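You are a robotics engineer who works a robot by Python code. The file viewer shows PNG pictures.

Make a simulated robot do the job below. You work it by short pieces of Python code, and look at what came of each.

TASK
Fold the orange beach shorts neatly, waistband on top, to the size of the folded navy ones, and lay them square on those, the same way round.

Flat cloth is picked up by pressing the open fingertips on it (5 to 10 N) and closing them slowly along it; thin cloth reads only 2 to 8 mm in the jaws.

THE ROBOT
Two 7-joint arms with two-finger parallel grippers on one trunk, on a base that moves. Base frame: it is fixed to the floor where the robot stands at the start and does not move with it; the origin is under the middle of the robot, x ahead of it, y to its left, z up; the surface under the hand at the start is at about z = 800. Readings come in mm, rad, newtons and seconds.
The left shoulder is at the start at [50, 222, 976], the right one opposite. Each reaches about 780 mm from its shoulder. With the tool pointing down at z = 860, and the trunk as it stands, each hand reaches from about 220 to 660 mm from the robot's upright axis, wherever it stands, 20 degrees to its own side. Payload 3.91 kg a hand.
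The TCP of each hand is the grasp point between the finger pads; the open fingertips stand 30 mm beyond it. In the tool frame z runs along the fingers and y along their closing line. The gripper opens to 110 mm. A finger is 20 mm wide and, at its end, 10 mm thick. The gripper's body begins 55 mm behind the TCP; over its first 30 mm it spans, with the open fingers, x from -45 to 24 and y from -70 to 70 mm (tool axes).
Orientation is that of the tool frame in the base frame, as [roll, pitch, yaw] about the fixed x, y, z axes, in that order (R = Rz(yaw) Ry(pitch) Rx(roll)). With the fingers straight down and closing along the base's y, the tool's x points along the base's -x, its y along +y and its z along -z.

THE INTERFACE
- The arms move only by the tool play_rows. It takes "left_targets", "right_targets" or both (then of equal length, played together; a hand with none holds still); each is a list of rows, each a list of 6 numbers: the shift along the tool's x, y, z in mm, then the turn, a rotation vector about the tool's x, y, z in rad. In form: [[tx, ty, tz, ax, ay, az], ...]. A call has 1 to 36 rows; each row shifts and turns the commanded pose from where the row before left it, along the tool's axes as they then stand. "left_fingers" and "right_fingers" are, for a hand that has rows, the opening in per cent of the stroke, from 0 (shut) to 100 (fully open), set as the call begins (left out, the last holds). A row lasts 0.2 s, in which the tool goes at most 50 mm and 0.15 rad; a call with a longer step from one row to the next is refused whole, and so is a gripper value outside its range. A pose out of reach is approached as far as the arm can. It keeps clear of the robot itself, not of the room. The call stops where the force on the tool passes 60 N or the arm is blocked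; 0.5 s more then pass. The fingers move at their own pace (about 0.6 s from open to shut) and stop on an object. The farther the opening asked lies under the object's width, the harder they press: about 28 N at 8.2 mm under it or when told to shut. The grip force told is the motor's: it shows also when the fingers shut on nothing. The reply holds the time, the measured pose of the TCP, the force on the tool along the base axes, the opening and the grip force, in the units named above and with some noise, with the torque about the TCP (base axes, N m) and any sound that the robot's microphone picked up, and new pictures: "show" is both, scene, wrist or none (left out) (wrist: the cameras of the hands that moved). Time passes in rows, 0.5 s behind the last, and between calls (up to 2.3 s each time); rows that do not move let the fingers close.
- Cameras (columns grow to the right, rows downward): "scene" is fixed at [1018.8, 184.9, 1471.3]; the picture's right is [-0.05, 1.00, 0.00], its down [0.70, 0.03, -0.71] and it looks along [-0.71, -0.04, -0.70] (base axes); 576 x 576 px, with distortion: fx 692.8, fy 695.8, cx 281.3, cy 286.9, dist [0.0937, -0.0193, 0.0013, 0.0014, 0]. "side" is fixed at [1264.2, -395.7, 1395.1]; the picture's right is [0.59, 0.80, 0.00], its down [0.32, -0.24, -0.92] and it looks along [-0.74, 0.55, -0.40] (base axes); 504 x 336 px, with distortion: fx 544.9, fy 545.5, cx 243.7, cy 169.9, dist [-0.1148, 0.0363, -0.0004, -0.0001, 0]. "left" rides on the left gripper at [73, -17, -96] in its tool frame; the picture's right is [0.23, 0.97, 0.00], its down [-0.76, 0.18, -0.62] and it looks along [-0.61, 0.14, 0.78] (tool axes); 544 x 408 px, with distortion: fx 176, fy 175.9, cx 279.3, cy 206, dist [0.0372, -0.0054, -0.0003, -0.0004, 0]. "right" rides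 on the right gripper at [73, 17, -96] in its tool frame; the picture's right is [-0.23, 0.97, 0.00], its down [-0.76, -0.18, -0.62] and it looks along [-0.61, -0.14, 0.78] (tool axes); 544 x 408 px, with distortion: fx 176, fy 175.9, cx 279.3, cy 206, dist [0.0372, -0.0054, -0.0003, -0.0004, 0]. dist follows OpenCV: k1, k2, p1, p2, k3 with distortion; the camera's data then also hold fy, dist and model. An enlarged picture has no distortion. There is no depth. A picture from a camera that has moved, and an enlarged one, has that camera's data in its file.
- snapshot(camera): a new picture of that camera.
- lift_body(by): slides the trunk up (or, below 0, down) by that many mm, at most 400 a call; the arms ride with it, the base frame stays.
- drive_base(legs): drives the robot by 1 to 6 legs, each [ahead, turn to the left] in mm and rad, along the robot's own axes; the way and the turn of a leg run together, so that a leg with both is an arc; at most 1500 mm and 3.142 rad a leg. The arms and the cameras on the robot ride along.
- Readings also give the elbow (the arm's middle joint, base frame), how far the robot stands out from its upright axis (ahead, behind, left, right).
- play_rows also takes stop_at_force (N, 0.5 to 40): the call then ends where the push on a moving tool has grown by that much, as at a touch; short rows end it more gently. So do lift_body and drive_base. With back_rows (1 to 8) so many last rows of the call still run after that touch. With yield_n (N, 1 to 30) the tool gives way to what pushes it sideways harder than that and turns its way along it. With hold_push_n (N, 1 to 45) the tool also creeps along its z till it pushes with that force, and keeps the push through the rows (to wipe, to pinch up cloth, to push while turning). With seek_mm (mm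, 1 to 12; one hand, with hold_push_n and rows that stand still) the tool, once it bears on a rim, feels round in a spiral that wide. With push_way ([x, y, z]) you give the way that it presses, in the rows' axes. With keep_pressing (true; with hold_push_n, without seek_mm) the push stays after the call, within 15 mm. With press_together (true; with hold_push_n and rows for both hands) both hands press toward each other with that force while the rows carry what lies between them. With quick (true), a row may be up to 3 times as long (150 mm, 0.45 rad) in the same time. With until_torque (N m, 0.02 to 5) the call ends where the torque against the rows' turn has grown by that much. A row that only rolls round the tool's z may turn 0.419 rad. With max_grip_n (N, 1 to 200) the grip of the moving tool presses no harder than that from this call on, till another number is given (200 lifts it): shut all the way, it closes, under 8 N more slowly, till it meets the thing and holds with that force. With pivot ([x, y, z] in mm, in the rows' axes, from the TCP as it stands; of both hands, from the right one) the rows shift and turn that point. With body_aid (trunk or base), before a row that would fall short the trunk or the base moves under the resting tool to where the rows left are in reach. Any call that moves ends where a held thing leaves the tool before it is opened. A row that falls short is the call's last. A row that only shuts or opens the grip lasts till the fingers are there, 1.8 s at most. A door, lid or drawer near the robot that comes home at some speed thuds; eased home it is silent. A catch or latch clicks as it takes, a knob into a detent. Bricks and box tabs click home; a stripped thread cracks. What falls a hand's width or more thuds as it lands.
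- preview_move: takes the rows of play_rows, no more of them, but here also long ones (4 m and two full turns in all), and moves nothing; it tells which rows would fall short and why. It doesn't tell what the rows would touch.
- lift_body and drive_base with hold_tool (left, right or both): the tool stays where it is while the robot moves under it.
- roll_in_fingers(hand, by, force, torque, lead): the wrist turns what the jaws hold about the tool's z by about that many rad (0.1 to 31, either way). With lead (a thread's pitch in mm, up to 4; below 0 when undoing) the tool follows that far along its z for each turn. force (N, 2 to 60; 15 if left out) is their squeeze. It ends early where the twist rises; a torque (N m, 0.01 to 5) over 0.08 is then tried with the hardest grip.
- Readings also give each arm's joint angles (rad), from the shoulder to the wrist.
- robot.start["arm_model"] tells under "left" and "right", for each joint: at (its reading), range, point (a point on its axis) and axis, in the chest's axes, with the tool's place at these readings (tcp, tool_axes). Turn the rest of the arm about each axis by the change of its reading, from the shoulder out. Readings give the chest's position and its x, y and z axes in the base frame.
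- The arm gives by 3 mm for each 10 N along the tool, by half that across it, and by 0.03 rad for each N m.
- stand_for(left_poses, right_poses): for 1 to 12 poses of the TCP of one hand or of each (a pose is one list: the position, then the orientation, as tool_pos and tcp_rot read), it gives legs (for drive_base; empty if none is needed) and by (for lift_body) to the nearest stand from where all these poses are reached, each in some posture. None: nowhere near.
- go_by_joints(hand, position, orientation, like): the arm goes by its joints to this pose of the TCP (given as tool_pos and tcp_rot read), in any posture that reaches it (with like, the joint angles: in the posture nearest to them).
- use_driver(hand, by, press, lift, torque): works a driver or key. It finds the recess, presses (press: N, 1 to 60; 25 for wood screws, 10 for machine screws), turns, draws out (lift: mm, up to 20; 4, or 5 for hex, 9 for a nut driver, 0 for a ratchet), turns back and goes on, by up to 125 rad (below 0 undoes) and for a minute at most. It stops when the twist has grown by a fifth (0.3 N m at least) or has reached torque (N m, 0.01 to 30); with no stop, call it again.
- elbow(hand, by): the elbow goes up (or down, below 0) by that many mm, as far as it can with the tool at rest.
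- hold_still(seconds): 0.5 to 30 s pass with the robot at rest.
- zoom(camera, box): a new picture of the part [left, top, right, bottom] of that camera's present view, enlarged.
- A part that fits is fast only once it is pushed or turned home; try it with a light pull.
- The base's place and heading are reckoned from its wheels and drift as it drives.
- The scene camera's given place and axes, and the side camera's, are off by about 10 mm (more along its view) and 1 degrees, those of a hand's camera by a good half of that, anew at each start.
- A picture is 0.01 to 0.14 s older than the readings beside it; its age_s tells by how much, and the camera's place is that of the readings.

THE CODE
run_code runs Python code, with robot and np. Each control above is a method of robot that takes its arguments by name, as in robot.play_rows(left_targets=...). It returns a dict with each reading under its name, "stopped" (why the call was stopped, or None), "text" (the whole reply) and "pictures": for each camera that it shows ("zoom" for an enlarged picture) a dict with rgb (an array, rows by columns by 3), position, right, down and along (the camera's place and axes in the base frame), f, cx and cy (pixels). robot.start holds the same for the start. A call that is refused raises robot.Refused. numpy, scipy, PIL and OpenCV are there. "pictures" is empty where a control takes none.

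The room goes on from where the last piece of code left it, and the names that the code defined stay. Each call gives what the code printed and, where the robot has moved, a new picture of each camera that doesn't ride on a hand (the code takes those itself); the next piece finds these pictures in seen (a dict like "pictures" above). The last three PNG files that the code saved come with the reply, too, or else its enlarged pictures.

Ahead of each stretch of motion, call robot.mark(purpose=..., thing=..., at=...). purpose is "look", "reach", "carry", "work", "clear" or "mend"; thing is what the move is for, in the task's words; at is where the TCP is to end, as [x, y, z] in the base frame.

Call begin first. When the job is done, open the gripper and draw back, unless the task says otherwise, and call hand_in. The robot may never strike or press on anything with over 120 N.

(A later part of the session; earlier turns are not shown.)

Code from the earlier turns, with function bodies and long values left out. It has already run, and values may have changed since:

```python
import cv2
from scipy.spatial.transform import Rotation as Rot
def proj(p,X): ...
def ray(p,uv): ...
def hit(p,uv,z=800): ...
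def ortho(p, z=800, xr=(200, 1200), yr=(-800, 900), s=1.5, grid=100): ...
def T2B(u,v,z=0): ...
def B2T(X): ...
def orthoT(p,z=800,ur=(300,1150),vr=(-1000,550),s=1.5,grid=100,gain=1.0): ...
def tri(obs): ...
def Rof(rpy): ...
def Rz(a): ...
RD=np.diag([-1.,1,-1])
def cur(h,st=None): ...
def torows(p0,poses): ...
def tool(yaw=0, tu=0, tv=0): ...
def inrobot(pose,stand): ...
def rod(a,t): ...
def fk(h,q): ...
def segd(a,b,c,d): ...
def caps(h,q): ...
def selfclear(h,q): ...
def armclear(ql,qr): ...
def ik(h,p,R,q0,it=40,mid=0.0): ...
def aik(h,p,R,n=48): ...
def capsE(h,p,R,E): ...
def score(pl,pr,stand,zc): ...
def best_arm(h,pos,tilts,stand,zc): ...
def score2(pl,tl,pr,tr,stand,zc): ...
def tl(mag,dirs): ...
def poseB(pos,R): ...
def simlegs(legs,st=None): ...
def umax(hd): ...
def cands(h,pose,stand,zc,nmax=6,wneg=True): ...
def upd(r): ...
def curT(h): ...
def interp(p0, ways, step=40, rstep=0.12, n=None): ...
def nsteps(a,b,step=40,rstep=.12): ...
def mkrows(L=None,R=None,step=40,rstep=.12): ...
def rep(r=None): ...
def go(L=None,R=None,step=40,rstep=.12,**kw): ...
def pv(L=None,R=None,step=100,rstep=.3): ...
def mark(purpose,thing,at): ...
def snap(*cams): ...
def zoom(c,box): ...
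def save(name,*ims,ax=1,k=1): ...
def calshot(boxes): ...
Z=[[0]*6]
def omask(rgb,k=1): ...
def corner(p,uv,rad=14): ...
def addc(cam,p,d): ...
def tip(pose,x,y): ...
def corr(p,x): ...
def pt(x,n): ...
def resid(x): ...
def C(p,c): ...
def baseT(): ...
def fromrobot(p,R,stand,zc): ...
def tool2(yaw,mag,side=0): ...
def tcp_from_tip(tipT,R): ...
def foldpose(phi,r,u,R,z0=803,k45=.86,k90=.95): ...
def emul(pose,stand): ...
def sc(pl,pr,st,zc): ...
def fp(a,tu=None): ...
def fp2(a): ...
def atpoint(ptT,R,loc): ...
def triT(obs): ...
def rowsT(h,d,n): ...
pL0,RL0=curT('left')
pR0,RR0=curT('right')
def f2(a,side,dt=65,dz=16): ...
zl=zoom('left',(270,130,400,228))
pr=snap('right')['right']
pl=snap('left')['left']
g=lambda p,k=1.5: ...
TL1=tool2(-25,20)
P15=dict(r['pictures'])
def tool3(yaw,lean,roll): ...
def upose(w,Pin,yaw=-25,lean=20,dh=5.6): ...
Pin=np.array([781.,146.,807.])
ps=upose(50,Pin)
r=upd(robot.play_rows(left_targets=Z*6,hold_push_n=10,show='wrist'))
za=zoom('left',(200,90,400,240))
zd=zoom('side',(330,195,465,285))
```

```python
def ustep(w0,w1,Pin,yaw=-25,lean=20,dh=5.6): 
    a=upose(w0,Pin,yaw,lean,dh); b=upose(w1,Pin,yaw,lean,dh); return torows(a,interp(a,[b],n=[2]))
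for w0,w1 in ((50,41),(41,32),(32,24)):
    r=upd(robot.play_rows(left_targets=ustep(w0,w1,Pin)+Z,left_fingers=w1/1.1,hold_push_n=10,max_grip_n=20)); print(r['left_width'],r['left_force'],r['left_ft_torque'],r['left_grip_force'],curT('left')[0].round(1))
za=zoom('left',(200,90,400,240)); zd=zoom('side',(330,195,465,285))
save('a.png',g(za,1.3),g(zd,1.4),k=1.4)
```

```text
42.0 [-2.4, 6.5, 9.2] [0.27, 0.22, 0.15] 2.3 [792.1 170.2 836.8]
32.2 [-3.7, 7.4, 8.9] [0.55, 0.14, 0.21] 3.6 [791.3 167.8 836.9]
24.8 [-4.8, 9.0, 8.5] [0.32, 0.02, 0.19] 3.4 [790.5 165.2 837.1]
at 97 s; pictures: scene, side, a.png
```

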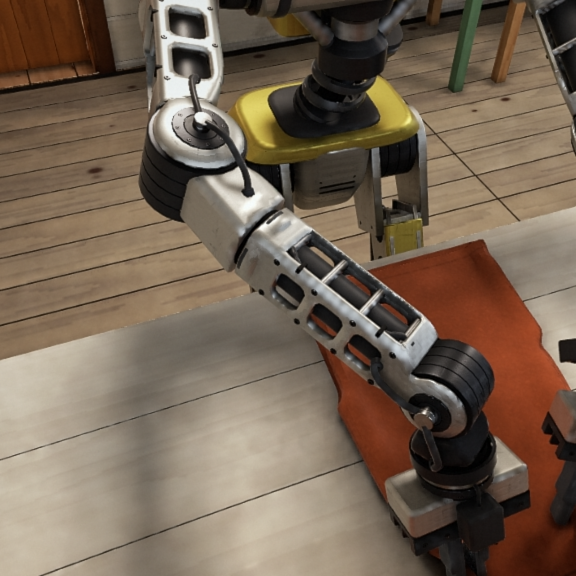

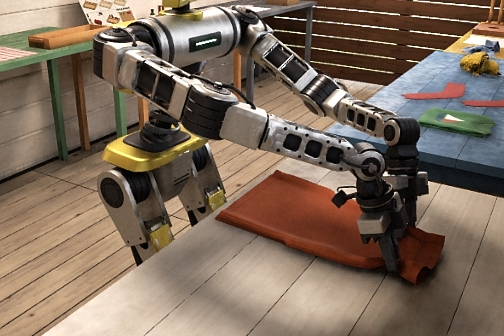

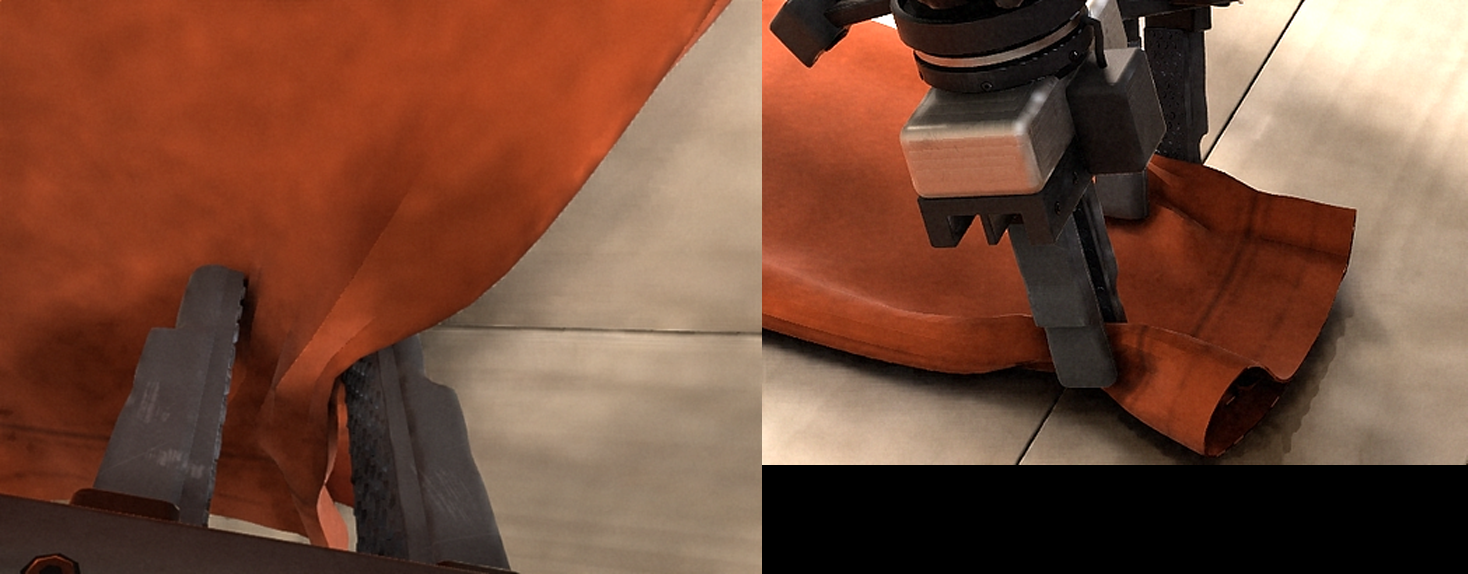

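```python
r=upd(robot.play_rows(left_targets=ustep(24,18,Pin)+Z,left_fingers=17/1.1,hold_push_n=9)); print(r['left_width'],r['left_force'],r['left_ft_torque'],r['left_grip_force'])
r=upd(robot.play_rows(left_targets=Z*5,left_fingers=0,max_grip_n=18)); rep(r)
pL0,RL0=curT('left'); pR0,RR0=curT('right')
tipL=pL0+30*RL0[:,2]; tipR=pR0+30*RR0[:,2]; print(tipL,tipR)
mark('work','orange beach shorts (fold the waistband over the legs)',(380,150,835))
r=go([f2(14,'L')],[f2(14,'R')],step=15,show='wrist')
za=zoom('left',(200,90,400,240)); zd=zoom('side',(330,195,465,285))
save('a.png',g(za,1.3),g(zd,1.5),k=1.4)
```

```text
17.8 [-2.8, 8.3, 9.0] [0.34, 0.19, 0.23] 3.7
stopped: None | clock 99.3
left [787.9 158.5 836.2] lean u,v [ 12.9 -19.7] y-axis [ 0.41  0.88 -0.22] F [-1.4, 1.8, 6.2] w 6.6 g 20.8 q [1.011, 0.021, -0.798, 0.799, 0.831, -1.239, 0.162]
right [802.8  23.4 839.7] lean u,v [20.1  4.4] y-axis [-0.01  1.    0.08] F [1.5, 1.7, 1.7] w 9.1 g 18.0 q [1.401, 0.257, -1.794, 0.878, 1.464, -0.927, 0.642]
base (175, 177, -4) chest z 1157.7
[794.59562092 148.3894943  808.75147474] [813.15257453  25.69162821 811.62748761]
stopped: None | clock 100.6
left [770.1 158.  877.8] lean u,v [ 17.3 -19.3] y-axis [ 0.43  0.88 -0.18] F [0.0, -0.6, -2.7] w 6.3 g 19.7 q [0.962, 0.115, -0.81, 1.127, 0.766, -1.339, 0.314]
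right [785.   23.3 885.2] lean u,v [24.9  4.6] y-axis [-0.02  1.    0.08] F [1.2, 0.8, 1.4] w 9.1 g 17.5 q [1.527, 0.396, -1.855, 1.201, 1.356, -0.911, 0.874]
base (175, 177, -4) chest z 1157.3
at 101 s; pictures: scene, side, a.png
```

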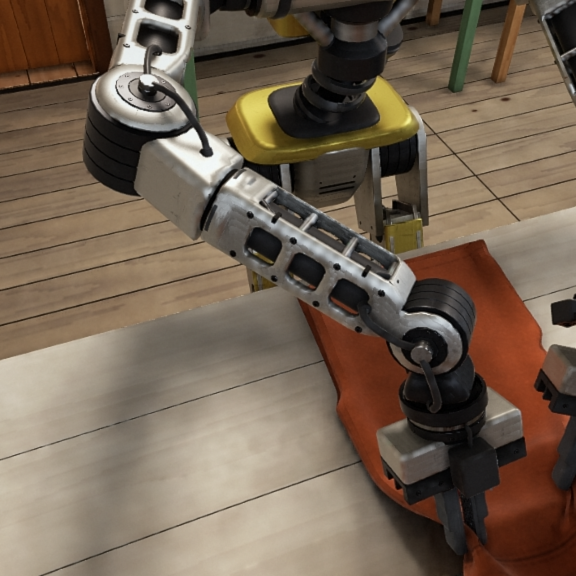

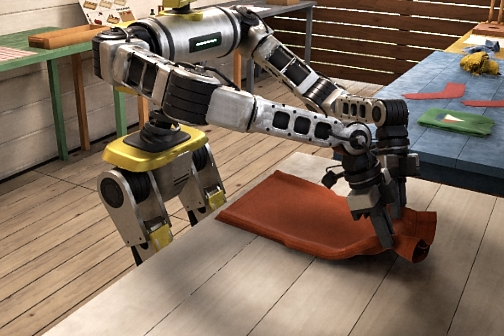

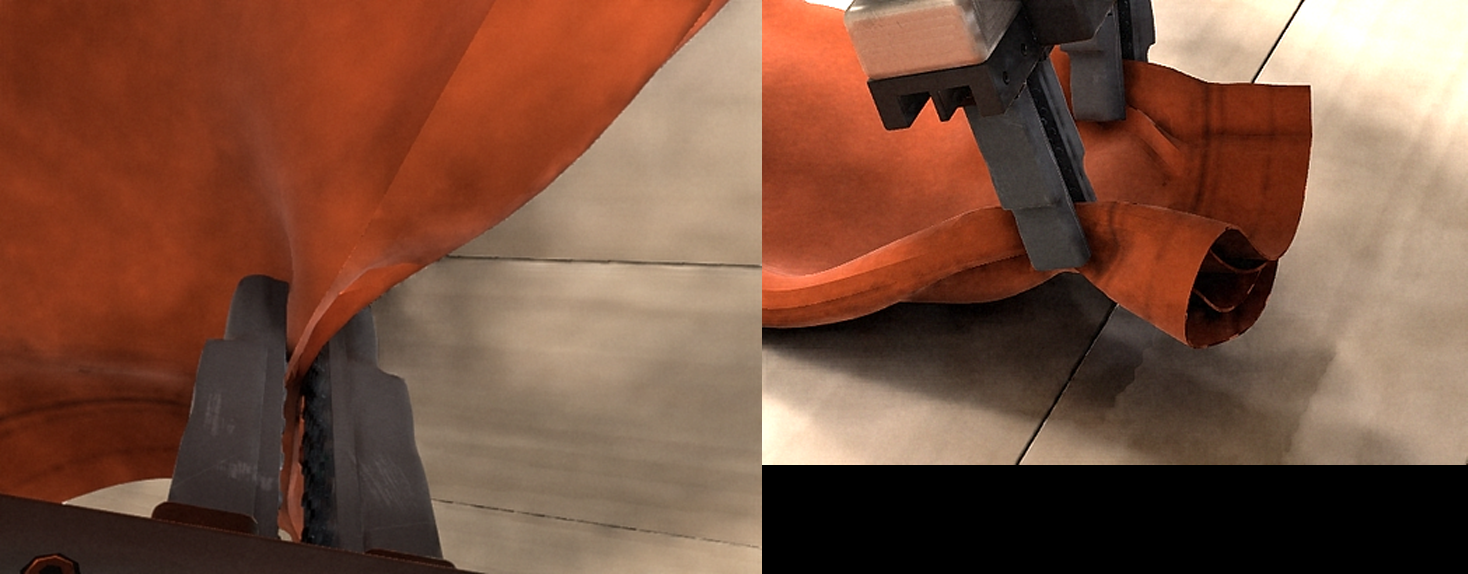

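```python
zd=zoom('side',(375,200,465,270)); zl=zoom('left',(230,130,370,240)); zr=zoom('right',(300,60,480,240)); 
save('a.png',g(zd,2.0),g(zl,1.4),k=1.5); save('b.png',g(zr,1.5),snap('left')['left'],k=1.4)
```

```text
at 101 s; pictures: a.png, b.png
```

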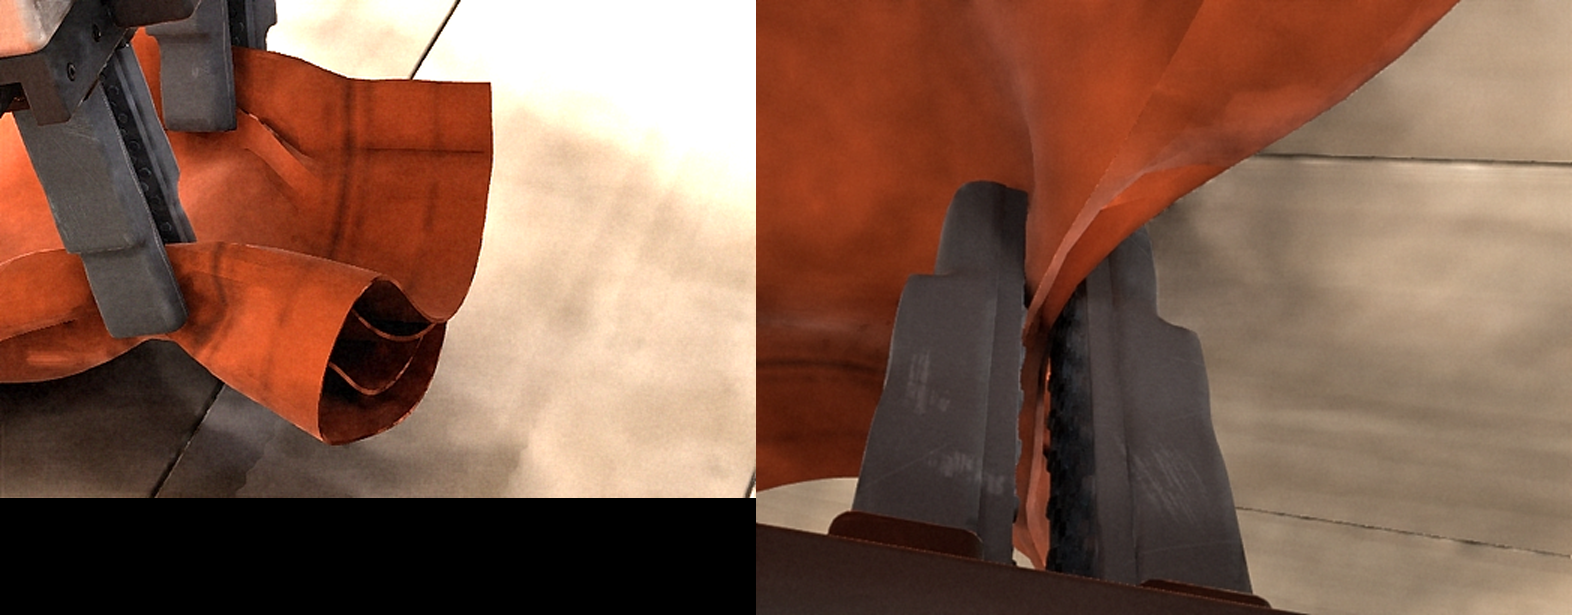

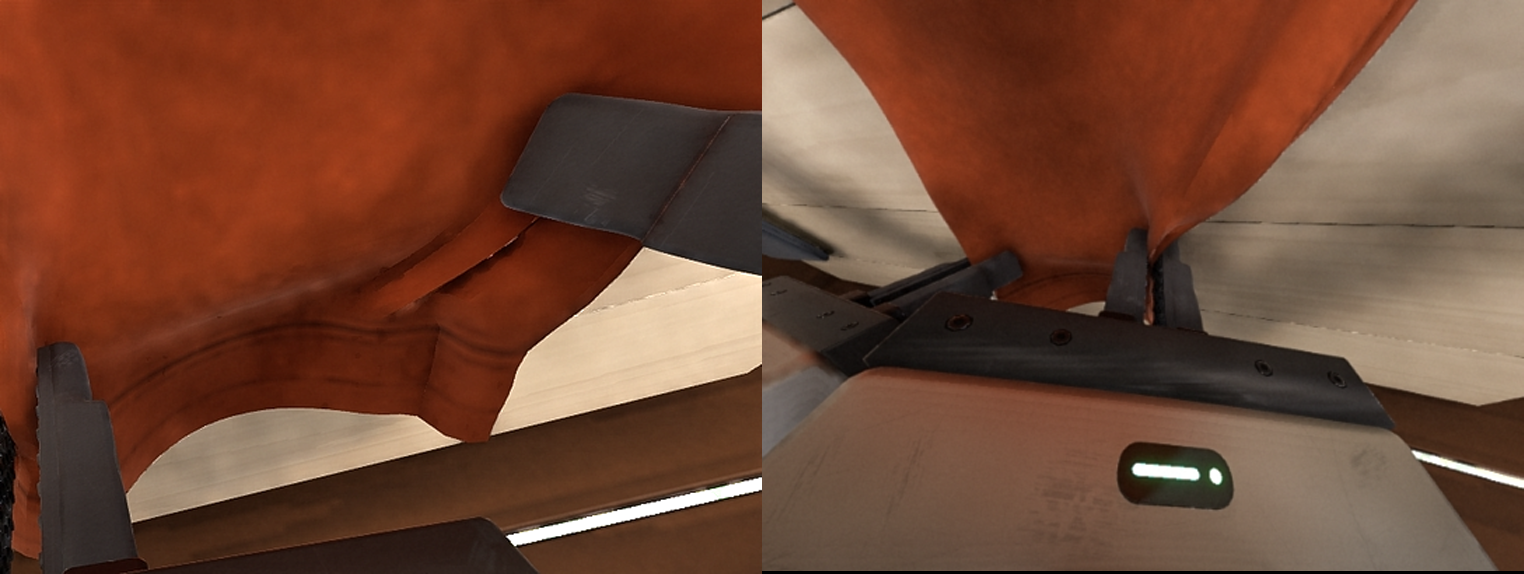

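```python
r=go([f2(a,'L') for a in (28,45)],[f2(a,'R') for a in (28,45)],step=22,show='wrist')
zd=zoom('side',(300,170,465,280)); zl=snap('left')['left']
save('a.png',g(zd,1.7),g(zl,1.3),k=1.5)
```

```text
stopped: None | clock 102.5
left [711.  159.4 958. ] lean u,v [ 28.1 -19.5] y-axis [ 0.46  0.88 -0.1 ] F [0.0, -2.8, -0.8] w 6.3 g 20.2 q [0.892, 0.248, -0.82, 1.679, 0.632, -1.504, 0.548]
right [717.8  23.2 970.9] lean u,v [36.6  4.5] y-axis [-0.04  1.    0.07] F [-0.9, 2.3, 0.4] w 9.1 g 17.1 q [1.714, 0.642, -1.871, 1.789, 1.035, -1.005, 1.292]
base (175, 177, -4) chest z 1158.2
at 103 s; pictures: scene, side, a.png
```

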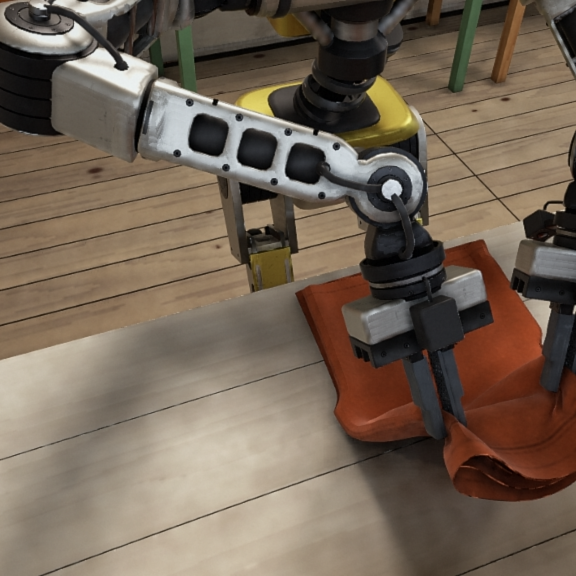

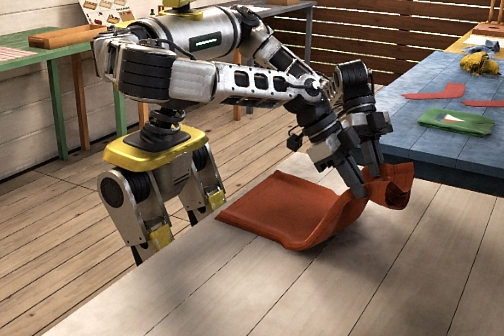

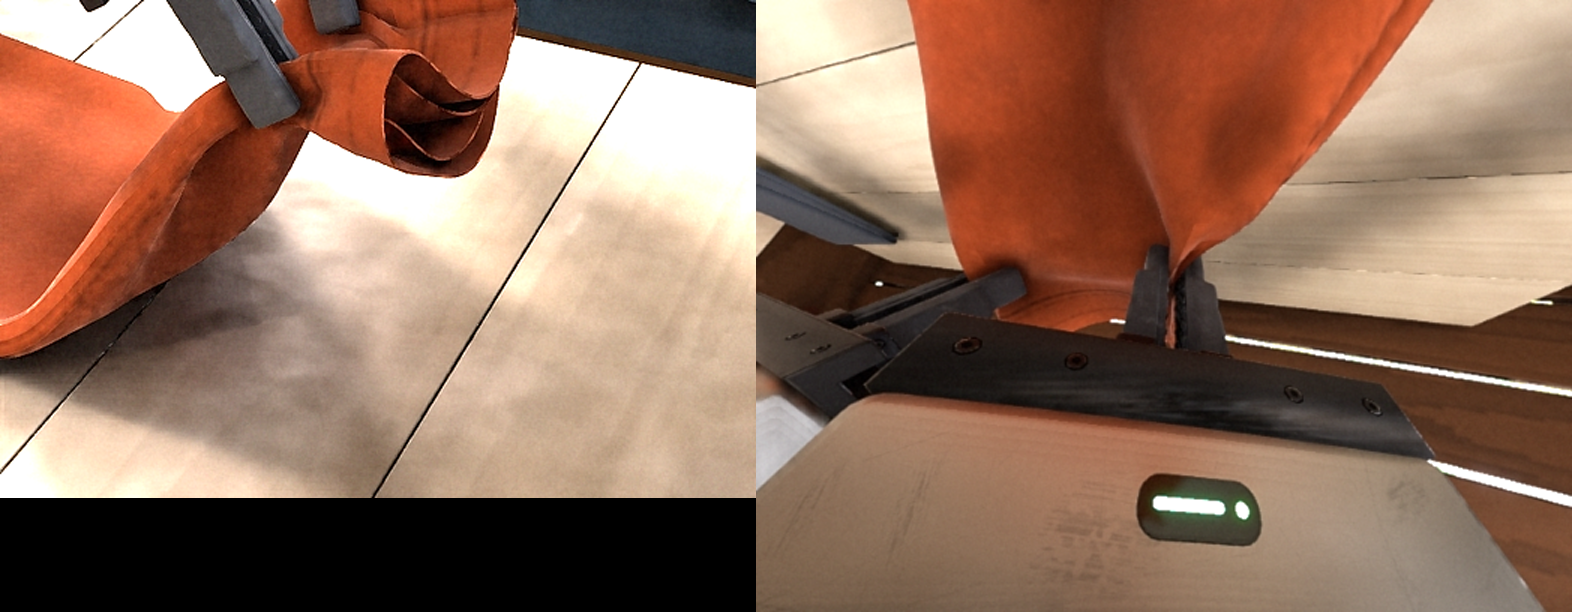

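```python
ps_=C(snap('scene')['scene'],'scene')
for uv in ((296,294),(484,241)): print(B2T(hit(ps_,[corner(ps_,uv,6)],804)).round(1))
UF=608.
def f2(a,side,dt=65,dz=16):
    tip0,R0=(tipL,RL0) if side=='L' else (tipR,RR0)
    r=tip0[0]-UF
    k=np.interp(a,[0,20,45,70,90,110,135,160,180],[1,.93,.9,.9,.93,.9,.88,.93,1])
    R=Rot.from_rotvec([0,-np.radians(dt*a/180),0]).as_matrix()@R0
    v=tip0[1]+np.clip((a-45)/45,0,1)*(10 if side=='L' else -3)
    return tcp_from_tip((UF+r*k*np.cos(np.radians(a)),v,810+r*k*np.sin(np.radians(a))+dz*a/180),R),R
S0=baseT()
L=[f2(a,'L') for a in (65,90)];R=[f2(a,'R') for a in (65,90)]
for d in (70,140,210,250):
    st=(S0[0]-d*np.cos(np.radians(S0[2])),S0[1]-d*np.sin(np.radians(S0[2])),S0[2]); L.append(emul(f2(90,'L'),st));R.append(emul(f2(90,'R'),st))
for a in (105,120,135,150,165,180): L.append(emul(f2(a,'L'),st));R.append(emul(f2(a,'R'),st))
pv(L,R,step=400,rstep=1)
r=go([f2(a,'L') for a in (65,90)],[f2(a,'R') for a in (65,90)],step=22,show='wrist')
zd=zoom('side',(220,110,440,280))
save('a.png',g(zd,1.4),r['pictures']['left'],r['pictures']['right'])
```

```text
[[411.   24.5 804. ]]
[[407.  311.7 804. ]]
every row is in reach
stopped: None | clock 104.8
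left [ 586.8  167.8 1011.4] lean u,v [ 42.9 -20.4] y-axis [0.48 0.88 0.03] F [2.4, -6.0, -2.6] w 6.6 g 20.7 q [0.796, 0.351, -0.955, 2.316, 0.342, -1.724, 0.803]
right [ 584.4   22.1 1027.6] lean u,v [52.6  4.6] y-axis [-0.05  1.    0.06] F [-1.7, 6.5, 1.3] w 9.1 g 18.3 q [1.81, 0.86, -1.892, 2.48, 0.609, -1.339, 1.737]
base (175, 177, -4) chest z 1158.0
at 105 s; pictures: scene, side, a.png
```

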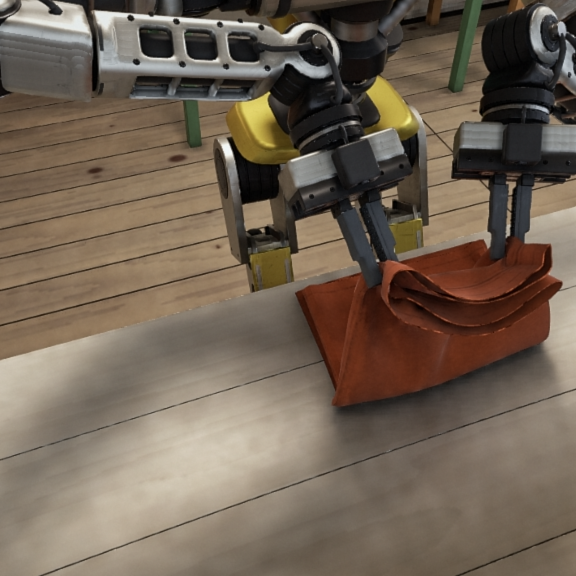

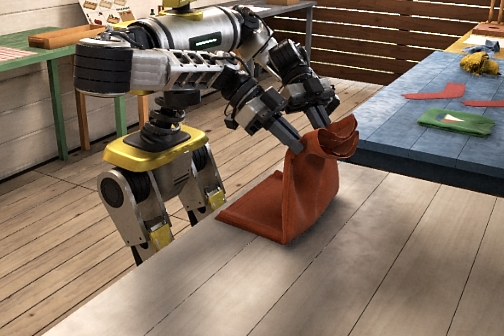

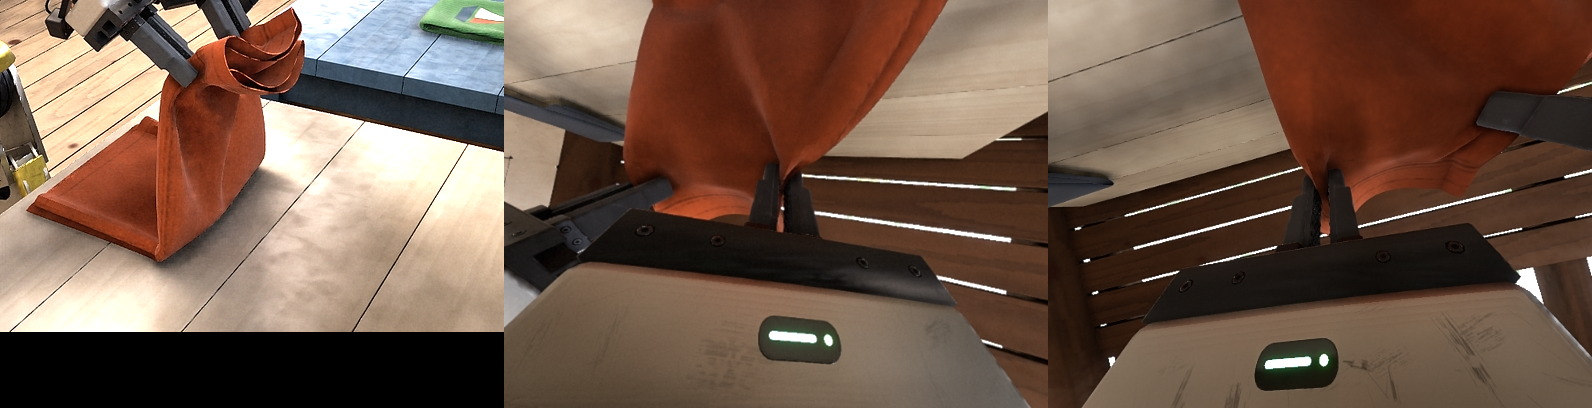

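```python
pl_,Rl_=curT('left'); pr_,Rr_=curT('right')
r=go([(pl_+[0,-5,0],Rl_)],[(pr_+[0,3,0],Rr_)])
r=upd(robot.drive_base(legs=[[-250,0]],hold_tool='both')); rep(r)
def f3(a,side,dt=85,dz=22,uf=None):
    tip0,R0=(tipL,RL0) if side=='L' else (tipR,RR0)
    uf=uf or UF
    r=tip0[0]-UF
    k=np.interp(a,[0,20,45,70,90,110,135,160,180],[1,.93,.9,.9,.93,.9,.88,.93,1])
    R=Rot.from_rotvec([0,-np.radians(32.5+(dt-32.5)*(a-90)/90),0]).as_matrix()@R0
    v=tip0[1]+(3 if side=='L' else 0)
    return tcp_from_tip((uf+r*k*np.cos(np.radians(a)),v,810+r*k*np.sin(np.radians(a))+dz*a/180),R),R
for dt in (65,75,85,95):
    print(dt,end=' '); pv([f3(a,'L',dt) for a in range(100,181,10)],[f3(a,'R',dt) for a in range(100,181,10)],step=400,rstep=1)
print(f3(180,'L'),f3(180,'R'))
```

```text
stopped: None | clock 106.1
left [ 586.7  164.3 1011.4] lean u,v [ 42.9 -20.1] y-axis [0.47 0.88 0.03] F [-0.6, -3.0, -1.9] w 6.3 g 19.7 q [0.801, 0.335, -0.963, 2.306, 0.333, -1.737, 0.806]
right [ 584.4   24.  1026.6] lean u,v [52.6  4.2] y-axis [-0.05  1.    0.06] F [-1.4, 2.8, 1.4] w 9.1 g 17.4 q [1.806, 0.846, -1.888, 2.477, 0.611, -1.353, 1.744]
base (175, 177, -4) chest z 1158.0
stopped: None | clock 111.6
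left [ 591.8  160.8 1010.8] lean u,v [ 42.8 -20.1] y-axis [0.47 0.88 0.03] F [0.2, -3.0, -2.3] w 6.3 g 20.3 q [1.108, 0.131, -0.826, 1.223, 0.555, -1.145, 0.326]
right [ 588.7   21.4 1025.9] lean u,v [52.3  4.3] y-axis [-0.05  1.    0.06] F [0.3, 1.7, 0.7] w 9.1 g 17.1 q [1.726, 0.51, -1.869, 1.4, 0.929, -0.773, 1.197]
base (-64, 191, -4) chest z 1157.5
65 every row is in reach
75 every row is in reach
85 every row is in reach
95 every row is in reach
(array([393.47732057, 161.48087595, 827.72876839]), array([[ 0.25707457,  0.25948839,  0.93090195],
       [ 0.32644544,  0.88333588, -0.33637939],
       [-0.90958564,  0.39036328,  0.14237439]])) (array([373.98210129,  23.37065742, 824.16379208]), array([[ 0.26069985, -0.07905758,  0.96217747],
       [ 0.01676243,  0.99686186,  0.07736569],
       [-0.96527437, -0.00404079,  0.26120693]]))
at 112 s; pictures: scene, side
```

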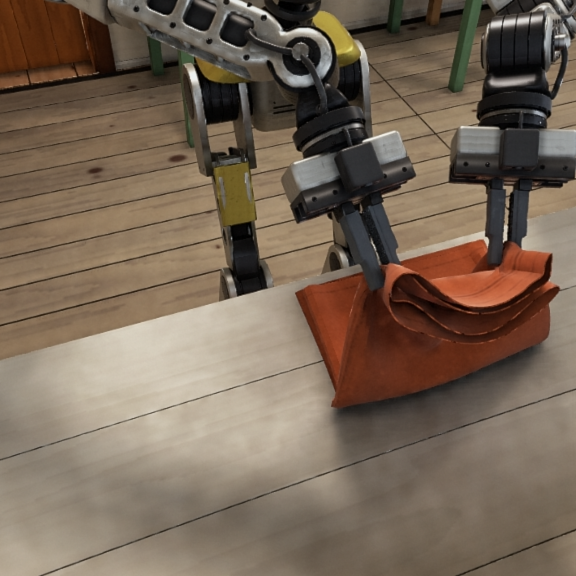

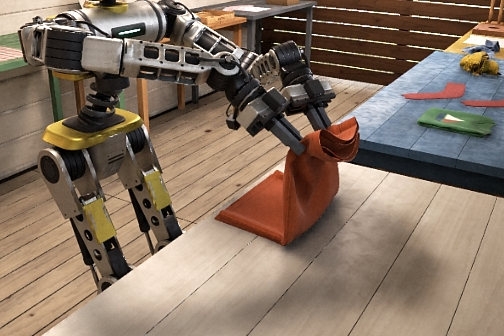

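```python
A=(105,120,135,150,163)
r=go([f3(a,'L',88) for a in A],[f3(a,'R',88) for a in A],step=22,rstep=.1,show='wrist')
zd=zoom('side',(170,130,360,270)); zs=zoom('scene',(270,160,576,466))
save('a.png',cv2.resize(g(zd,1.4),None,fx=1.6,fy=1.6),g(zs,1.2))
save('b.png',orthoT(C(zs,'scene'),808,ur=(300,680),vr=(-60,360),s=.7,grid=20,gain=1.3),orthoT(C(zd,'side'),808,ur=(300,680),vr=(-60,360),s=.7,grid=20,gain=1.3))
```

```text
stopped: None | clock 116.2
left [412.3 161.7 881.3] lean u,v [ 70.1 -19.8] y-axis [0.31 0.88 0.35] F [-0.4, -3.5, -2.6] w 6.3 g 20.0 q [0.311, 0.321, -1.052, 1.726, -1.143, -0.761, 1.187]
right [393.6  24.4 883. ] lean u,v [81.3  4.6] y-axis [-0.08  1.    0.  ] F [-2.3, 2.3, 4.5] w 8.0 g 14.6 q [1.035, 0.684, -2.039, 1.847, -0.967, -1.456, 2.176]
base (-64, 191, -4) chest z 1157.6
at 116 s; pictures: scene, side, a.png, b.png
```

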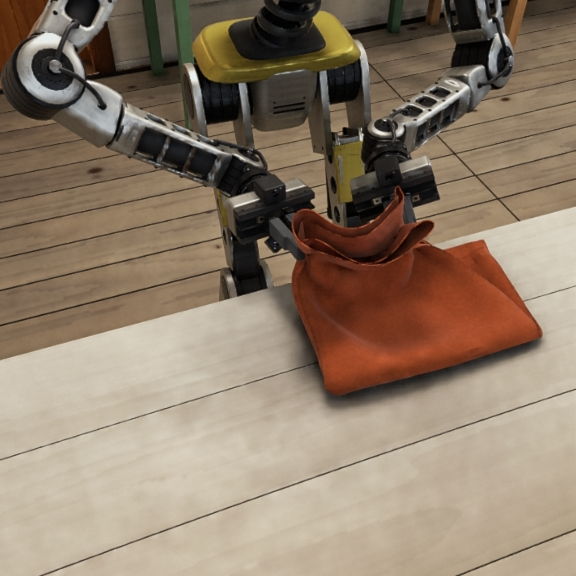

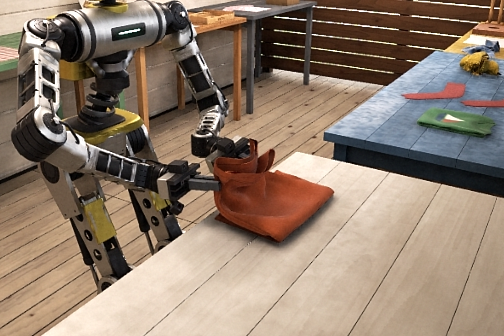

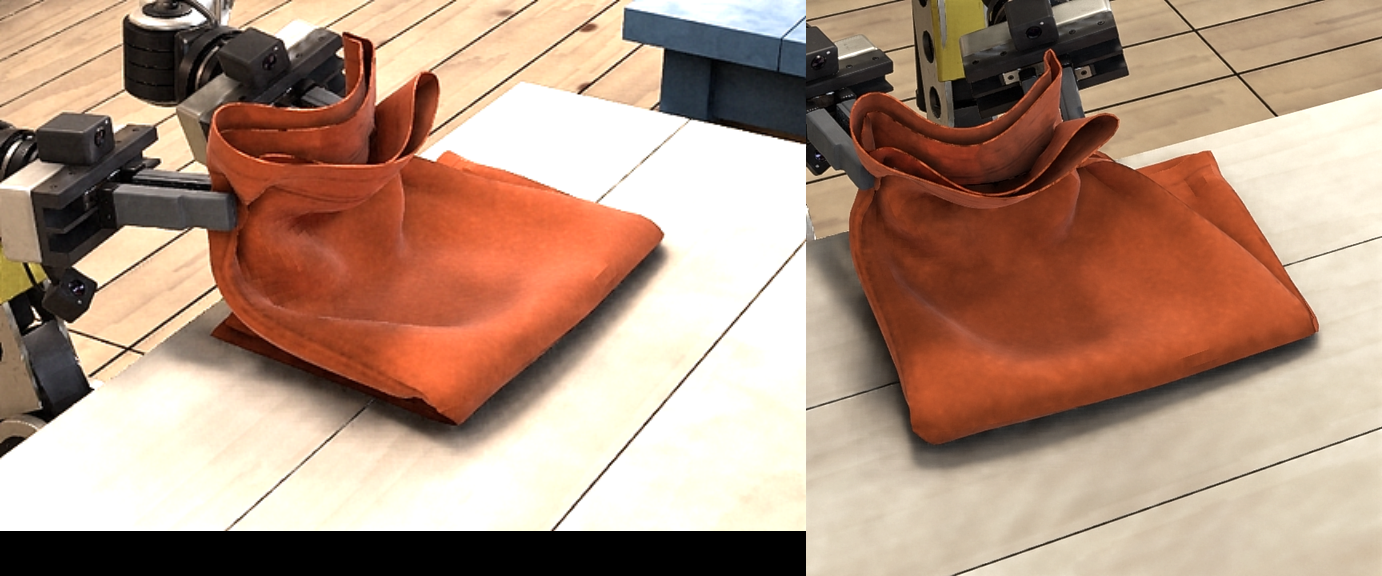

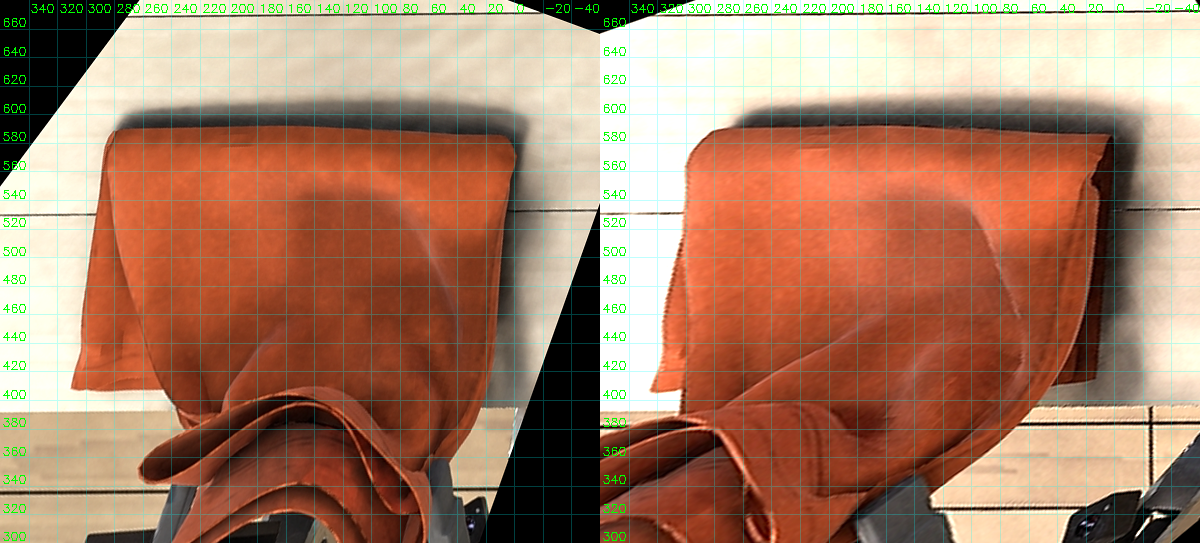

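```python
def tp(side,u,z,rot,dv=0):
    # u,z: right fingertip; the left one holds 18 mm less cloth
    tip0,R0=(tipL,RL0) if side=='L' else (tipR,RR0)
    R=Rot.from_rotvec([0,-np.radians(rot),0]).as_matrix()@R0
    if side=='L':
        d=np.array([u-616,z-812.]); n=np.linalg.norm(d); d*=(n-18)/n; u,z=616+d[0],812+d[1]
    return tcp_from_tip((u,tip0[1]+(2 if side=='L' else 1)+dv,z),R),R
def foldedge(zs,z=814):
    im=orthoT(C(zs,'scene'),z,ur=(500,700),vr=(0,300),s=1,grid=0); m=omask(im)
    return [int(700-np.argmax(m[:,300-v])) for v in (270,220,150,80,30)]
W=[(460,925,68),(520,968,58),(580,997,48),(618,1003,42)]
mark('mend','orange beach shorts (crosswise fold lay 20 mm too near)',(590,150,1020))
pv([tp('L',*w) for w in W],[tp('R',*w) for w in W])
r=go([tp('L',*w) for w in W],[tp('R',*w) for w in W],step=22,rstep=.1)
zd=zoom('side',(170,110,380,270)); zs=zoom('scene',(270,160,576,466)); print(foldedge(zs))
save('a.png',cv2.resize(g(zd,1.4),None,fx=1.6,fy=1.6),g(zs,1.2))
```

```text
every row is in reach
stopped: None | clock 119.4
left [ 594.3  161.2 1001.4] lean u,v [ 50.8 -19.9] y-axis [0.46 0.88 0.11] F [-0.9, -2.5, -2.4] w 5.9 g 19.9 q [1.045, 0.175, -0.887, 1.297, 0.405, -1.002, 0.403]
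right [ 591.3   22.8 1017.7] lean u,v [62.3  4.4] y-axis [-0.06  1.    0.05] F [-1.8, 2.4, 2.0] w 8.0 g 14.4 q [1.681, 0.531, -1.913, 1.468, 0.543, -0.724, 1.504]
base (-64, 191, -4) chest z 1157.7
[608, 615, 621, 622, 614]
at 120 s; pictures: scene, side, a.png
```

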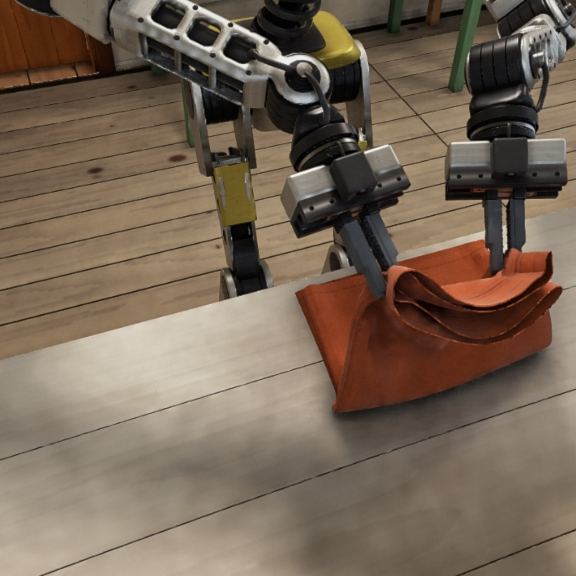

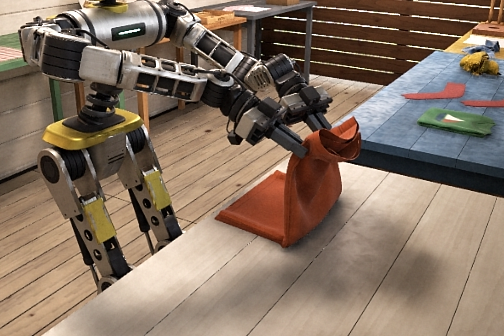

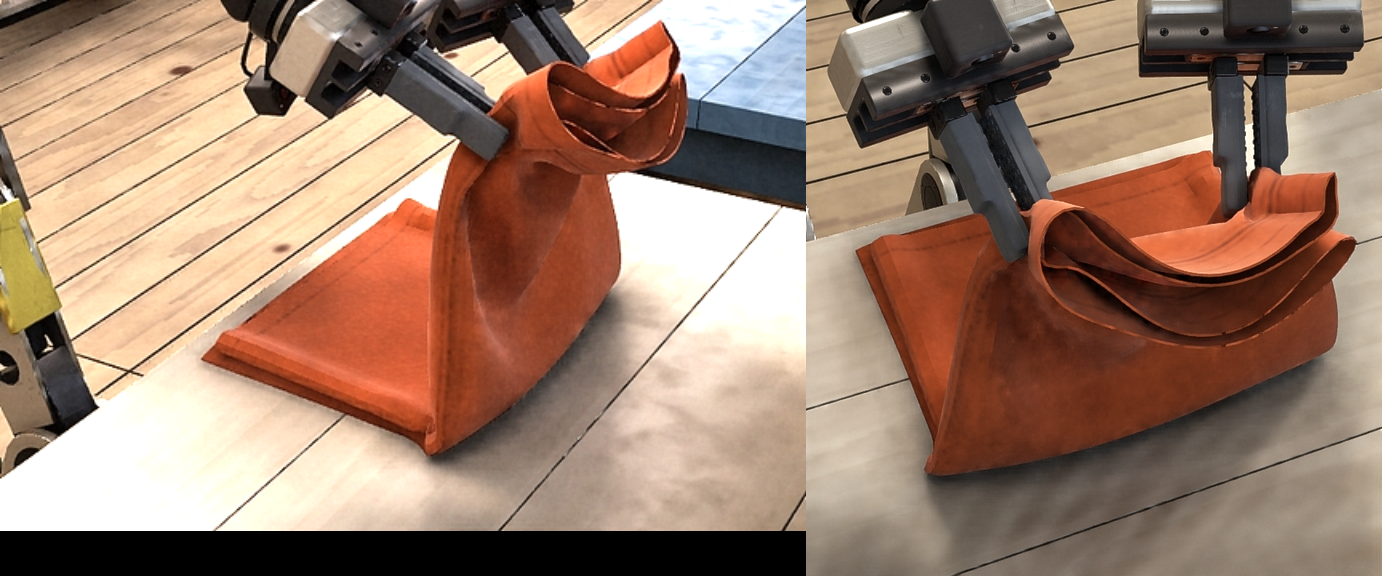

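```python
mark('work','orange beach shorts (lay the waistband on the legs)',(420,155,845))
W=[(598,978,48),(565,940,58),(525,900,68)]
r=go([tp('L',*w) for w in W],[tp('R',*w) for w in W],step=20,rstep=.1)
zd=zoom('side',(170,130,360,270)); zs=zoom('scene',(270,160,576,466)); print(foldedge(zs))
save('a.png',cv2.resize(g(zd,1.4),None,fx=1.6,fy=1.6),g(zs,1.2))
```

```text
stopped: None | clock 122.2
left [509.8 160.1 891.1] lean u,v [ 69.  -19.4] y-axis [0.36 0.88 0.3 ] F [0.0, -2.5, -2.2] w 6.3 g 19.3 q [0.504, 0.213, -0.904, 1.51, -0.672, -0.628, 0.892]
right [494.4  24.4 901.4] lean u,v [85.4  4.1] y-axis [-0.07  1.    0.02] F [-0.7, 0.9, 3.2] w 8.0 g 14.9 q [1.152, 0.635, -1.871, 1.672, -0.656, -1.107, 2.115]
base (-64, 191, -4) chest z 1157.0
[627, 628, 626, 623, 620]
at 122 s; pictures: scene, side, a.png
```

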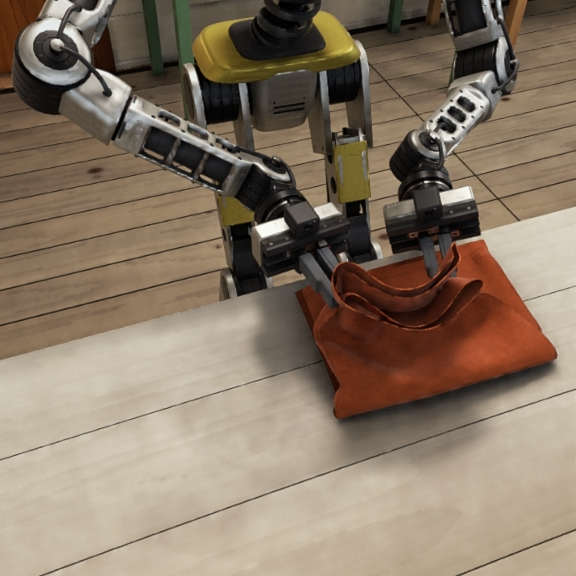

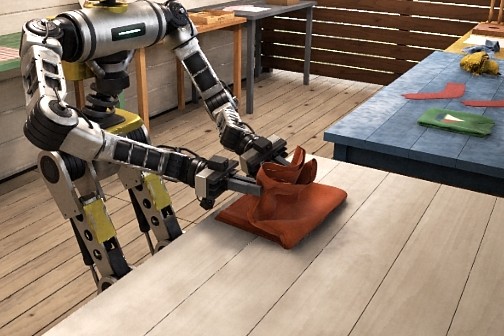

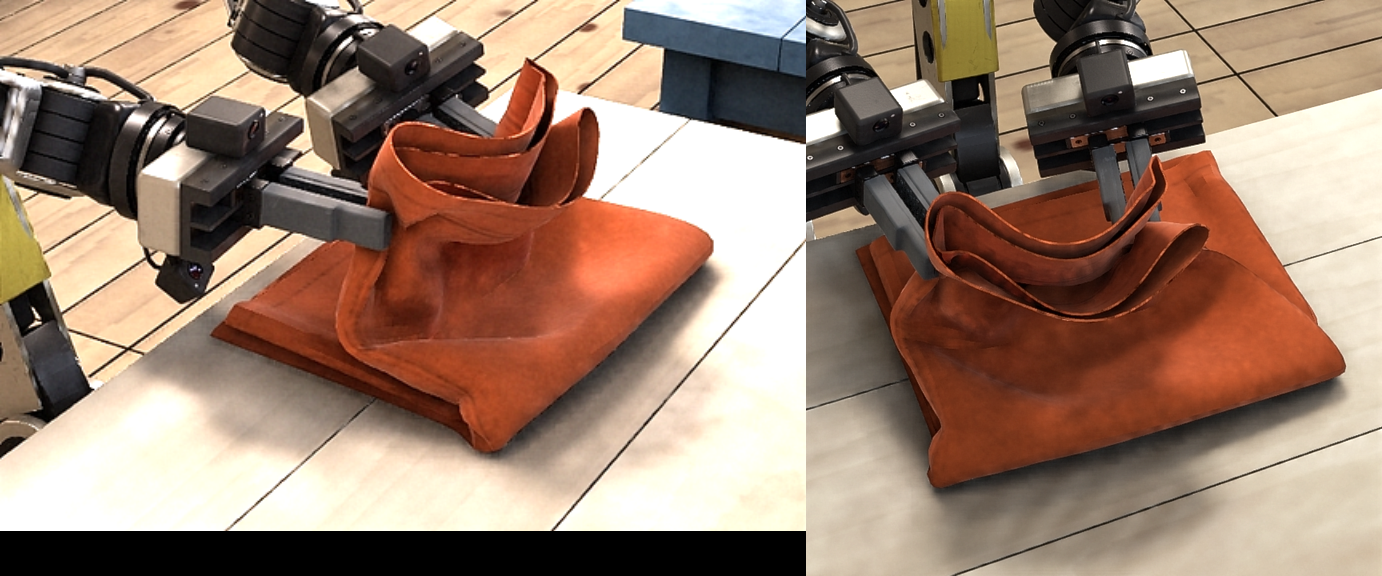

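```python
def camclear(side,pose):
    p,R=pose; c=p+R@[73,-17 if side=='L' else 17,-96]
    d=lambda q: np.hypot(max(0,387-q[0]),max(0,q[2]-808))
    body=min(d(p+R@[24,y,z]) for y in (-60,60) for z in (-55,-85,-110))
    return round(d(c)-24),round(body)
for w in [(525,900,68),(495,892,68),(470,882,68),(450,866,69),(440,848,70),(435,842,70)]:
    print(w,camclear('L',tp('L',*w)),camclear('R',tp('R',*w)),tp('L',*w)[0].round())
W=[(495,895,68),(465,884,68)]
r=go([tp('L',*w) for w in W],[tp('R',*w) for w in W],step=15,rstep=.1)
zd=zoom('side',(170,130,360,270)); zs=zoom('scene',(270,160,576,466)); print(foldedge(zs))
save('a.png',cv2.resize(g(zd,1.4),None,fx=1.6,fy=1.6),g(zs,1.2))
```

```text
(525, 900, 68) (-1, 51) (-1, 70) [510. 160. 892.]
(495, 892, 68) (-7, 45) (2, 62) [482. 160. 886.]
(470, 882, 68) (3, 37) (23, 52) [458. 160. 878.]
(450, 866, 69) (20, 30) (41, 38) [439. 160. 864.]
(440, 848, 70) (28, 30) (50, 31) [430. 160. 847.]
(435, 842, 70) (33, 35) (55, 33) [425. 160. 842.]
stopped: None | clock 124.3
left [453.7 160.2 879.8] lean u,v [ 68.7 -19.6] y-axis [0.36 0.88 0.29] F [0.0, -3.3, -1.3] w 6.3 g 19.9 q [0.365, 0.257, -0.934, 1.679, -0.763, -0.705, 0.915]
right [435.9  24.  885.3] lean u,v [85.   4.7] y-axis [-0.08  1.    0.02] F [-0.3, 1.7, 1.3] w 8.0 g 14.4 q [1.075, 0.703, -1.916, 1.829, -0.759, -1.237, 2.103]
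base (-64, 191, -4) chest z 1157.9
[609, 610, 610, 611, 610]
at 124 s; pictures: scene, side, a.png
```

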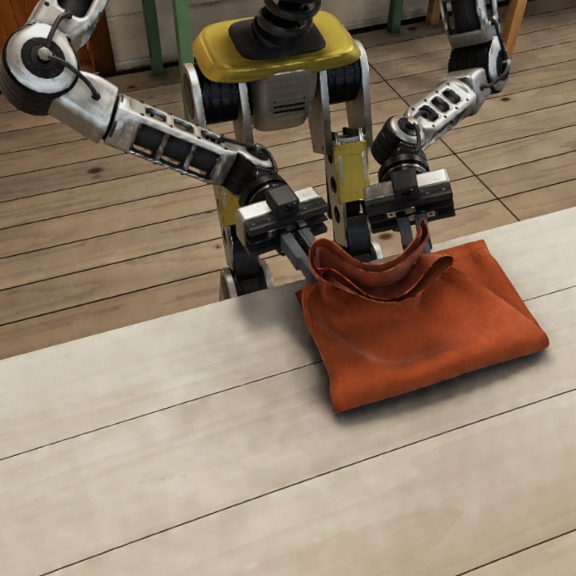

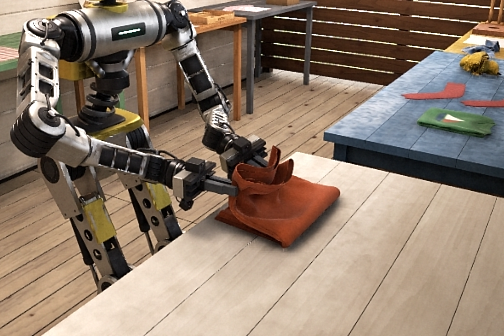

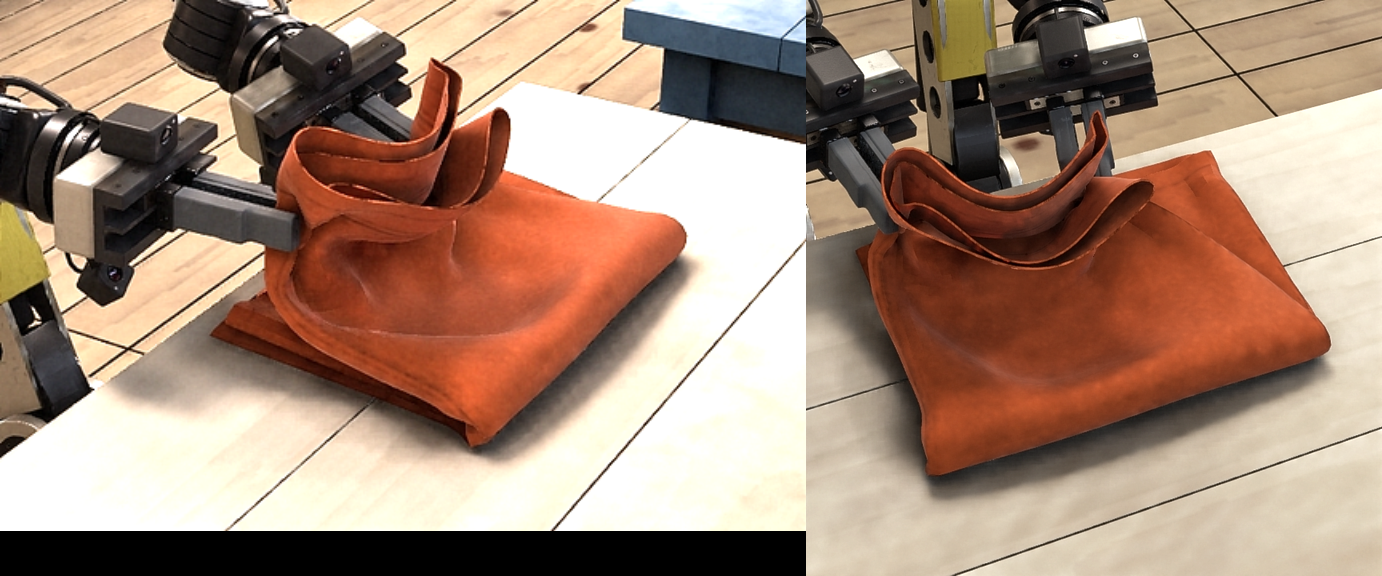

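```python
def fingerclear(pose):
    p,R=pose; d=lambda q: np.hypot(max(0,387-q[0]),max(0,q[2]-(800 if q[0]<405 else 808)))
    return round(min(d(p+R@[10,y,z]) for y in (-25,25) for z in np.arange(-55,31,5)))
WL=[(452,870,74),(442,860,80),(436,854,85)];WR=[(452,870,77),(442,860,87),(434,854,97)]
for a,b in zip(WL,WR): print(camclear('L',tp('L',*a)),fingerclear(tp('L',*a)),camclear('R',tp('R',*b)),fingerclear(tp('R',*b)))
pv([tp('L',*w) for w in WL],[tp('R',*w) for w in WR])
```

```text
(12, 23) 38 (28, 29) 46
(14, 21) 26 (21, 15) 31
(12, 22) 17 (9, 13) 16
every row is in reach
at 124 s; pictures: scene, side
```

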